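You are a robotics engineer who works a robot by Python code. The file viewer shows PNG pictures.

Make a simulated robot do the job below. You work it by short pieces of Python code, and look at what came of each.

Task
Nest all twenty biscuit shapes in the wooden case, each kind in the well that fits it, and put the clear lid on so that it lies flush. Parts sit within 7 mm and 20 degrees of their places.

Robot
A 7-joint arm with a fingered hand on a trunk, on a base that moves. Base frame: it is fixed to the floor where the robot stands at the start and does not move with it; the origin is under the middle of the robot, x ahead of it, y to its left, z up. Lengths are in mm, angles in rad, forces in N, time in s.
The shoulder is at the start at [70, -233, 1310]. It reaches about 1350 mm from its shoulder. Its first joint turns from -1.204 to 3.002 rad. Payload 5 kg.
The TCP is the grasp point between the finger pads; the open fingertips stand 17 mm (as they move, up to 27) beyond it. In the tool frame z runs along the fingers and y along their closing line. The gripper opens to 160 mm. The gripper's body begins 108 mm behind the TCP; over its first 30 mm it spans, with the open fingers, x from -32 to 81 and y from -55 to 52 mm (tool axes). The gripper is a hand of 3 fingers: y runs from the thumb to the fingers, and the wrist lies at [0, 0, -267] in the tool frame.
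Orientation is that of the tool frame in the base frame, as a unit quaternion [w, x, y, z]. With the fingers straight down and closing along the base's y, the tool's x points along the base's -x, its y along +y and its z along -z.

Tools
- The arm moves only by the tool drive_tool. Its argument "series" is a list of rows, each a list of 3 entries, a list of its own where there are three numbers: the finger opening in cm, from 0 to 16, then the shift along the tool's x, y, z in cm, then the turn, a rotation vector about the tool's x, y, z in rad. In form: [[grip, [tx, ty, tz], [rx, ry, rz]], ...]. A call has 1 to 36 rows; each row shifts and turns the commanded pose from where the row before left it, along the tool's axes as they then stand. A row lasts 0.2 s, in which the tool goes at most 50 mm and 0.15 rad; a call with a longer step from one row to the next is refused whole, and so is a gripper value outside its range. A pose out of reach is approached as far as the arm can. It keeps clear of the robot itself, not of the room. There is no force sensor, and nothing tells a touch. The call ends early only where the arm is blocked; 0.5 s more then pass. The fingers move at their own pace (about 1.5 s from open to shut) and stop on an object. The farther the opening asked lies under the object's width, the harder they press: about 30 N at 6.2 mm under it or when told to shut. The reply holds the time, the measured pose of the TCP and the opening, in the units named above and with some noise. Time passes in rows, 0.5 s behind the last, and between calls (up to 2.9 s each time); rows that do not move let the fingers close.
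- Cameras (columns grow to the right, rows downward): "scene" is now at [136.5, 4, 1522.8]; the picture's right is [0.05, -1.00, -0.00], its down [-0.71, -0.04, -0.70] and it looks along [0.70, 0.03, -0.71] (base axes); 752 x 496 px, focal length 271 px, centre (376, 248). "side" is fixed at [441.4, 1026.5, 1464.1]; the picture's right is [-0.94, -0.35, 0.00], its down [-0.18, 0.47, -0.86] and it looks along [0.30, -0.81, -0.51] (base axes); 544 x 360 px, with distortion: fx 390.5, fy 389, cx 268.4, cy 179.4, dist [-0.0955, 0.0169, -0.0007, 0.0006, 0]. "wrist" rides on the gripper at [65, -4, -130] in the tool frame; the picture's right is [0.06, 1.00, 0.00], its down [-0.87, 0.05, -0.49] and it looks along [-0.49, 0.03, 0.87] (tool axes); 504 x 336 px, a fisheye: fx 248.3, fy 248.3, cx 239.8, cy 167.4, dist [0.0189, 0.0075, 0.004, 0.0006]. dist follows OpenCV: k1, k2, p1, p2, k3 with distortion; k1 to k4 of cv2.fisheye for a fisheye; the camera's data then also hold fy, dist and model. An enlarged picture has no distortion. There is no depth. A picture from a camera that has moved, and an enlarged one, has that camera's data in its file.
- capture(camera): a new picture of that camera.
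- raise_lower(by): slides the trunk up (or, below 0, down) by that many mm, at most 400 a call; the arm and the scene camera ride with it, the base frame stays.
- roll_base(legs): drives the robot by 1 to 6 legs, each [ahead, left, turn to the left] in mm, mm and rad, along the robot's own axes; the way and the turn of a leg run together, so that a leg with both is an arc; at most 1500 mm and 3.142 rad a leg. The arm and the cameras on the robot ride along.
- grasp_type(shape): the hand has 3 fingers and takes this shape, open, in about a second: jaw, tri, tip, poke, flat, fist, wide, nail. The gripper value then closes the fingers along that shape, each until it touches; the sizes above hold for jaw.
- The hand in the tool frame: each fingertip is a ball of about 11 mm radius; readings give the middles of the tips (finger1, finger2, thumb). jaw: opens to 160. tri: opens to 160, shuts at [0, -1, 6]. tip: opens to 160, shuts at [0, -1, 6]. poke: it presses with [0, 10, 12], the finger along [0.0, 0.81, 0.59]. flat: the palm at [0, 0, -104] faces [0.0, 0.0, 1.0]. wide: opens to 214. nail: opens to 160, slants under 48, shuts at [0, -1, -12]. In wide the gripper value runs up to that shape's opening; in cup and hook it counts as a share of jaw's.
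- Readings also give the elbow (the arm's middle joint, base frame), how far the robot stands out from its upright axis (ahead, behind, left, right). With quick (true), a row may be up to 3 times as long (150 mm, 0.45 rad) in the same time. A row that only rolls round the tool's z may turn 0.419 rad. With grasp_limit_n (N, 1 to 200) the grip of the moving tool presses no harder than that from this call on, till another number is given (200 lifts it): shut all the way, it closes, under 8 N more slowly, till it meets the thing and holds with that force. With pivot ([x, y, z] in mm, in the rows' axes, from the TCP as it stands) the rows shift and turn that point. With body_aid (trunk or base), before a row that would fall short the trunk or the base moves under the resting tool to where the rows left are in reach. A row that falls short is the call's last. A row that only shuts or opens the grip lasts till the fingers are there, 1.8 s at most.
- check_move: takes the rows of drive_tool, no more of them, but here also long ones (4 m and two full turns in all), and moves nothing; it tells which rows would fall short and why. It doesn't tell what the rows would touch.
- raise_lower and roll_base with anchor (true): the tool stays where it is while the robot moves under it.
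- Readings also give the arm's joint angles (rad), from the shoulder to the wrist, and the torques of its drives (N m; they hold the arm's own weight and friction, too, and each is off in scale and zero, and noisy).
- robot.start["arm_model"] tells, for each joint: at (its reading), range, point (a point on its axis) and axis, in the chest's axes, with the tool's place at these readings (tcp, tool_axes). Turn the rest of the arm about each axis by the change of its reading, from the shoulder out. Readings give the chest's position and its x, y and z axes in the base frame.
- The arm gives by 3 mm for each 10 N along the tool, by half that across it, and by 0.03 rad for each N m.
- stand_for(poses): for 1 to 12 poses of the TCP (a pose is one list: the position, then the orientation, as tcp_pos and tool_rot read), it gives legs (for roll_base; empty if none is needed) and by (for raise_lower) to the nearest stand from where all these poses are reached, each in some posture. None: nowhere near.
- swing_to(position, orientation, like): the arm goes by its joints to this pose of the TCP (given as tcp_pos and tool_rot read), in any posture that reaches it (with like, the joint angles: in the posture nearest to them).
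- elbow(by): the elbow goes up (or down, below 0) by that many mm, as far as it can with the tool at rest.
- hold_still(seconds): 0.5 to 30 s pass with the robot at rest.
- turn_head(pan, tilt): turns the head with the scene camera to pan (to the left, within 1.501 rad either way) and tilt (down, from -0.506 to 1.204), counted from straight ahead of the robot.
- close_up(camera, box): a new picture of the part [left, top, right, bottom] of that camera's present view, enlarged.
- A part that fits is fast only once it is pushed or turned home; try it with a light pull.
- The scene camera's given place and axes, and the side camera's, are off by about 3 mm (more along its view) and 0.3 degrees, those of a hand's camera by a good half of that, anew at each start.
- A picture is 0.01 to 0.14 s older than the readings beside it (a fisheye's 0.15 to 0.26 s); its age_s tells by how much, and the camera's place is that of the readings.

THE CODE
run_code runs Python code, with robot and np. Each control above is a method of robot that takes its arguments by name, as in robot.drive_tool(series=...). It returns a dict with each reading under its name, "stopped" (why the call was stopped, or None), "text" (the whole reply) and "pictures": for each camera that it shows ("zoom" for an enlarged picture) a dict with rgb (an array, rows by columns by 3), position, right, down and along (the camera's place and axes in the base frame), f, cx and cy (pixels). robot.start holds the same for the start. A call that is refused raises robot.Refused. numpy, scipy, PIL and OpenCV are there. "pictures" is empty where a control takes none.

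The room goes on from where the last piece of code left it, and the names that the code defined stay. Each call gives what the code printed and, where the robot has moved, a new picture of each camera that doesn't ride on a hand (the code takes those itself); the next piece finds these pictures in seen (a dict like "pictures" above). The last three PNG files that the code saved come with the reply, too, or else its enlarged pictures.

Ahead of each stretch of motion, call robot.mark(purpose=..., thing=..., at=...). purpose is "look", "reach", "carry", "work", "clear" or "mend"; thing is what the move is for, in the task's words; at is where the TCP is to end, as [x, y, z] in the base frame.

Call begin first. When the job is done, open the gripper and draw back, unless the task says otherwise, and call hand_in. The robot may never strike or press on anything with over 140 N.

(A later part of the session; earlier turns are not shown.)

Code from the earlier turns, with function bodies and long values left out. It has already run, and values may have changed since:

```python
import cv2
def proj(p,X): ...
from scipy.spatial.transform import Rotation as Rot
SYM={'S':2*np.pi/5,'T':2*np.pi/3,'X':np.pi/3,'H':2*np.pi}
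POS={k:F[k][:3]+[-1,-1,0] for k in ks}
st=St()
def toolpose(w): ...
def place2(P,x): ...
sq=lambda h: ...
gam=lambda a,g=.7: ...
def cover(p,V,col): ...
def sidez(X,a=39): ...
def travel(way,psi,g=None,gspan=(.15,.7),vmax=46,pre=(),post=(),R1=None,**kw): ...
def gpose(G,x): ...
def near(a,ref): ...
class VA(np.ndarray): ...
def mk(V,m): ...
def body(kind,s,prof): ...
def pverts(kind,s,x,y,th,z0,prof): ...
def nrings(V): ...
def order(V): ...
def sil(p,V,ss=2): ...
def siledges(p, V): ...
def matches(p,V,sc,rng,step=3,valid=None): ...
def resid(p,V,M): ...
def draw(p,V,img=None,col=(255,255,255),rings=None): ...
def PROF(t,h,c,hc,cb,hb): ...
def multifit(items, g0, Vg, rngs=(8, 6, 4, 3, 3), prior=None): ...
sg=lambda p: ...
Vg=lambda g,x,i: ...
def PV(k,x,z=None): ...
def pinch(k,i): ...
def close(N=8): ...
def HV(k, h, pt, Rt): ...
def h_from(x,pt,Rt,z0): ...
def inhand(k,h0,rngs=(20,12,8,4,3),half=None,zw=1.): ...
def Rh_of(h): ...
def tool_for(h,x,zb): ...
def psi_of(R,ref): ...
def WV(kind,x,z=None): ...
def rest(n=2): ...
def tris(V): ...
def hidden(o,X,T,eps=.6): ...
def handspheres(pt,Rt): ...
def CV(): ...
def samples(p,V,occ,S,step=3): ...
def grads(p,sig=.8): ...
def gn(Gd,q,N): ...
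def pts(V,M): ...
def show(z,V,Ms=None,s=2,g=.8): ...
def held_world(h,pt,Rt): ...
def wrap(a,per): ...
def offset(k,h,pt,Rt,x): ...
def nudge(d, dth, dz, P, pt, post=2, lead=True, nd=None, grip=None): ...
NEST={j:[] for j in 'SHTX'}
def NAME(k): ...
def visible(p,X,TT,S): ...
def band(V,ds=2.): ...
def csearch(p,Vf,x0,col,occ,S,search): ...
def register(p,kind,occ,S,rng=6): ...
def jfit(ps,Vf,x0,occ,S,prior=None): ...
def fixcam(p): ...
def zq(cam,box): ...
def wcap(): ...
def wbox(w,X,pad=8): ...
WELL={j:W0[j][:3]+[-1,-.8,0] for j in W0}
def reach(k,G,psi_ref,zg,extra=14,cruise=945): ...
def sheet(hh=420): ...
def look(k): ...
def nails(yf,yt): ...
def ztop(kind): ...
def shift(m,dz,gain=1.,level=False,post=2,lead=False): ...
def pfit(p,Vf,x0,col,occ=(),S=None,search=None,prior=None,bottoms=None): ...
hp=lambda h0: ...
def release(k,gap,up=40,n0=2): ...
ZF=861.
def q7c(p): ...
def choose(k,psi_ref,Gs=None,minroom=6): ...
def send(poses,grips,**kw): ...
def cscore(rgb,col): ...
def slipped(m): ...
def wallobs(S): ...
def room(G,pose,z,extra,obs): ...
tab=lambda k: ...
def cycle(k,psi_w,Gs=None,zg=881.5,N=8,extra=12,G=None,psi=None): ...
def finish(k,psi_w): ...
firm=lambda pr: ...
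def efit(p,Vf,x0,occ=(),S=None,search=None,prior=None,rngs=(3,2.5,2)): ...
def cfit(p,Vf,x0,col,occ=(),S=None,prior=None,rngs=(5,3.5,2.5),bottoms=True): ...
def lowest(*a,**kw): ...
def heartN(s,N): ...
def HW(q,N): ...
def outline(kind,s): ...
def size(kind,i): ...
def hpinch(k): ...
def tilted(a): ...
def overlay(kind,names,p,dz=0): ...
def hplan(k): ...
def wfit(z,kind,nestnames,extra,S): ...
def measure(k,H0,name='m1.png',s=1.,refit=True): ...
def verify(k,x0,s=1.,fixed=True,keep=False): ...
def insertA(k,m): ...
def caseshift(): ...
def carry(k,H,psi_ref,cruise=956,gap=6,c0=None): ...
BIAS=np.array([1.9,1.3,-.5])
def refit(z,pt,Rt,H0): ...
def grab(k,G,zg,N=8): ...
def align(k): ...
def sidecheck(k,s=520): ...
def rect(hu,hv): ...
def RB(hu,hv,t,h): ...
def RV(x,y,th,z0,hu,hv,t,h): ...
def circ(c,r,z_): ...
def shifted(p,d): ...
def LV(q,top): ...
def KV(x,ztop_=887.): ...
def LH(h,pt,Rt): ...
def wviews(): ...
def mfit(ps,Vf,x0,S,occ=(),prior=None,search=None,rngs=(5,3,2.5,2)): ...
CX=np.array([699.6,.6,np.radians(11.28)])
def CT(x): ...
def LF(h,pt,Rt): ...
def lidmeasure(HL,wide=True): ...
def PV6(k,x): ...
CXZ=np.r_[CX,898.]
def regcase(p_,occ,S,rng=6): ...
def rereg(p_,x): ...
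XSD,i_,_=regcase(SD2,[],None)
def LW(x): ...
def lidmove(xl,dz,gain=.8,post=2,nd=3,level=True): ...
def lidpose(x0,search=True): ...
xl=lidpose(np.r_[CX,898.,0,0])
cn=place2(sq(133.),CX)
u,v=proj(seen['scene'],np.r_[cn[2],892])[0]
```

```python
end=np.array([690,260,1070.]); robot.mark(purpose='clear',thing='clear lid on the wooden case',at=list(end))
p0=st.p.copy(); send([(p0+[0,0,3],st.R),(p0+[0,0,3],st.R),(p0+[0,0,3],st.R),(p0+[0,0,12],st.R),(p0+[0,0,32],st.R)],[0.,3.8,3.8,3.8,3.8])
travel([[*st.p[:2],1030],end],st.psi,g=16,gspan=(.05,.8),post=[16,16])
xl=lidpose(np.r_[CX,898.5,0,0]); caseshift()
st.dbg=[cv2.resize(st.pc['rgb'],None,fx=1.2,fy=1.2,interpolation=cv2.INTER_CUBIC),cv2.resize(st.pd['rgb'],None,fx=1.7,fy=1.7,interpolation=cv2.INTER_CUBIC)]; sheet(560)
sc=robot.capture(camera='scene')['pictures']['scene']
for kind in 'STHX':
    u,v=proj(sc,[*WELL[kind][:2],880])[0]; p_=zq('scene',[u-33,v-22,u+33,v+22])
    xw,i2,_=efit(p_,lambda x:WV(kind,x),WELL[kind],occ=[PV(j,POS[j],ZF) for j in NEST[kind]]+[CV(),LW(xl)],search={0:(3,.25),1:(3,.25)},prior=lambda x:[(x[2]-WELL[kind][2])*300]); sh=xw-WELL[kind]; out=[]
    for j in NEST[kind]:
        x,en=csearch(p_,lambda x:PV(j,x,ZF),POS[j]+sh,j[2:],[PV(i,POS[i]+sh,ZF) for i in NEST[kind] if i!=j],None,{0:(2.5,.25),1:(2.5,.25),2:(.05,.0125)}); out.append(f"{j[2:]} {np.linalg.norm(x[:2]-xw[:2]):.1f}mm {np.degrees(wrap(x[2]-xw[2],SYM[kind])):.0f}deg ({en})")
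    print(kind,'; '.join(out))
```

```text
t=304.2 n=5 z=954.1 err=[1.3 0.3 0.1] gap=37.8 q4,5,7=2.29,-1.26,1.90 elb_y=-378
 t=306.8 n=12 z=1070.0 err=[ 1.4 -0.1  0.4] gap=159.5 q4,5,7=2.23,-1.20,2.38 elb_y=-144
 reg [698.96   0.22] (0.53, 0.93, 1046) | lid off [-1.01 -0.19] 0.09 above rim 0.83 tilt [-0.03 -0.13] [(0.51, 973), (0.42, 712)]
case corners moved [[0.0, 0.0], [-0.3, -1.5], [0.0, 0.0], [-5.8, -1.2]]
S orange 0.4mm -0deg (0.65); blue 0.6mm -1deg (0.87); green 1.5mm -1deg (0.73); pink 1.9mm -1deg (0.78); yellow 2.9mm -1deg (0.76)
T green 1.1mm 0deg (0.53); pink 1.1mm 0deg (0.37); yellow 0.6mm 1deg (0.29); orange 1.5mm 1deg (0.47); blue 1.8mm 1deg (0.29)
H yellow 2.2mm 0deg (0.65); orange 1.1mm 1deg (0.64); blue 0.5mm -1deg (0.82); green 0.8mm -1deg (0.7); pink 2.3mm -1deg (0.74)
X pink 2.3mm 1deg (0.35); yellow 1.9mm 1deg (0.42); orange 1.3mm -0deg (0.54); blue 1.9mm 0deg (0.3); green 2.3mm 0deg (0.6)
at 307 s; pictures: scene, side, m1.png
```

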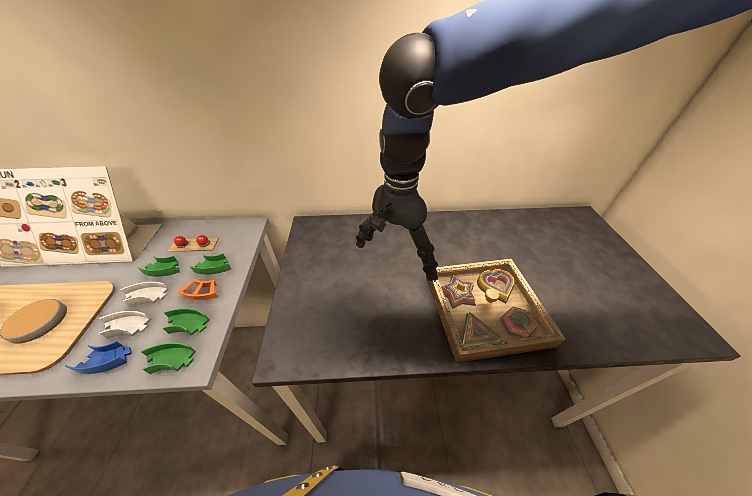

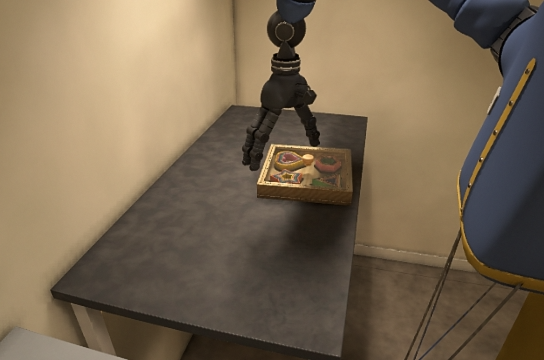

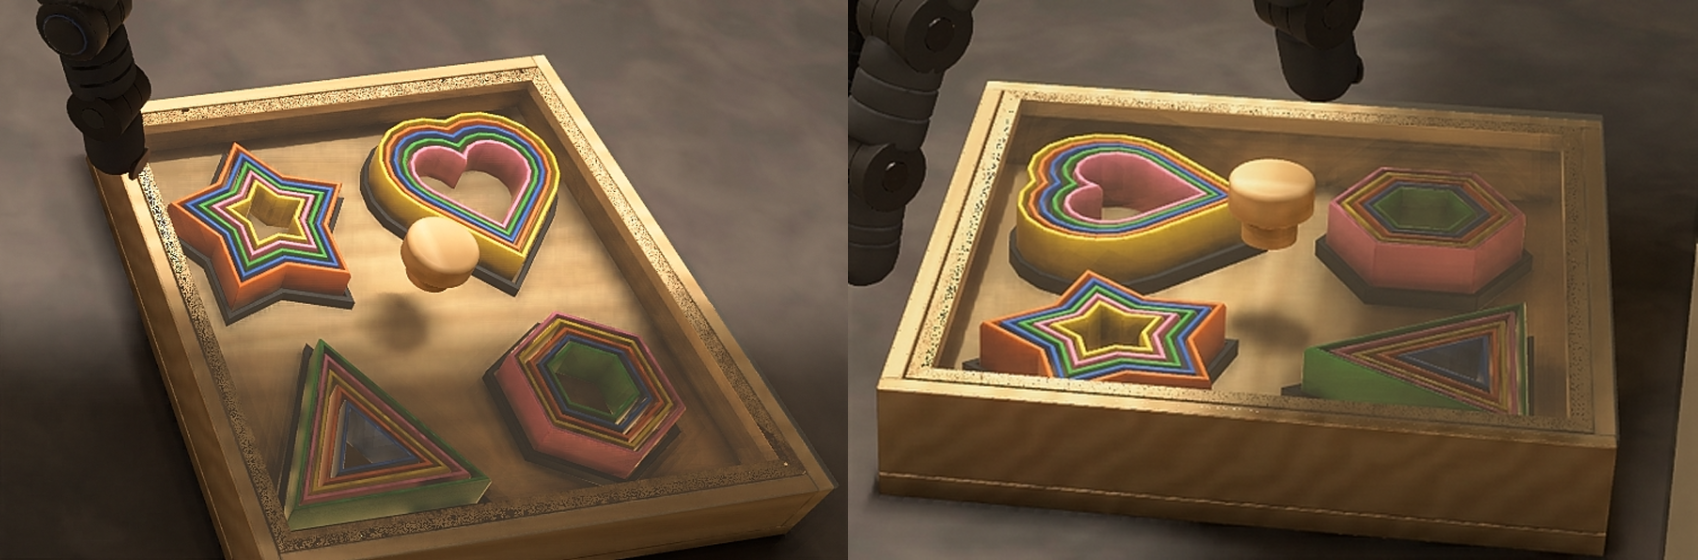

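Request:
hand_in()

```text
Handed in.
```

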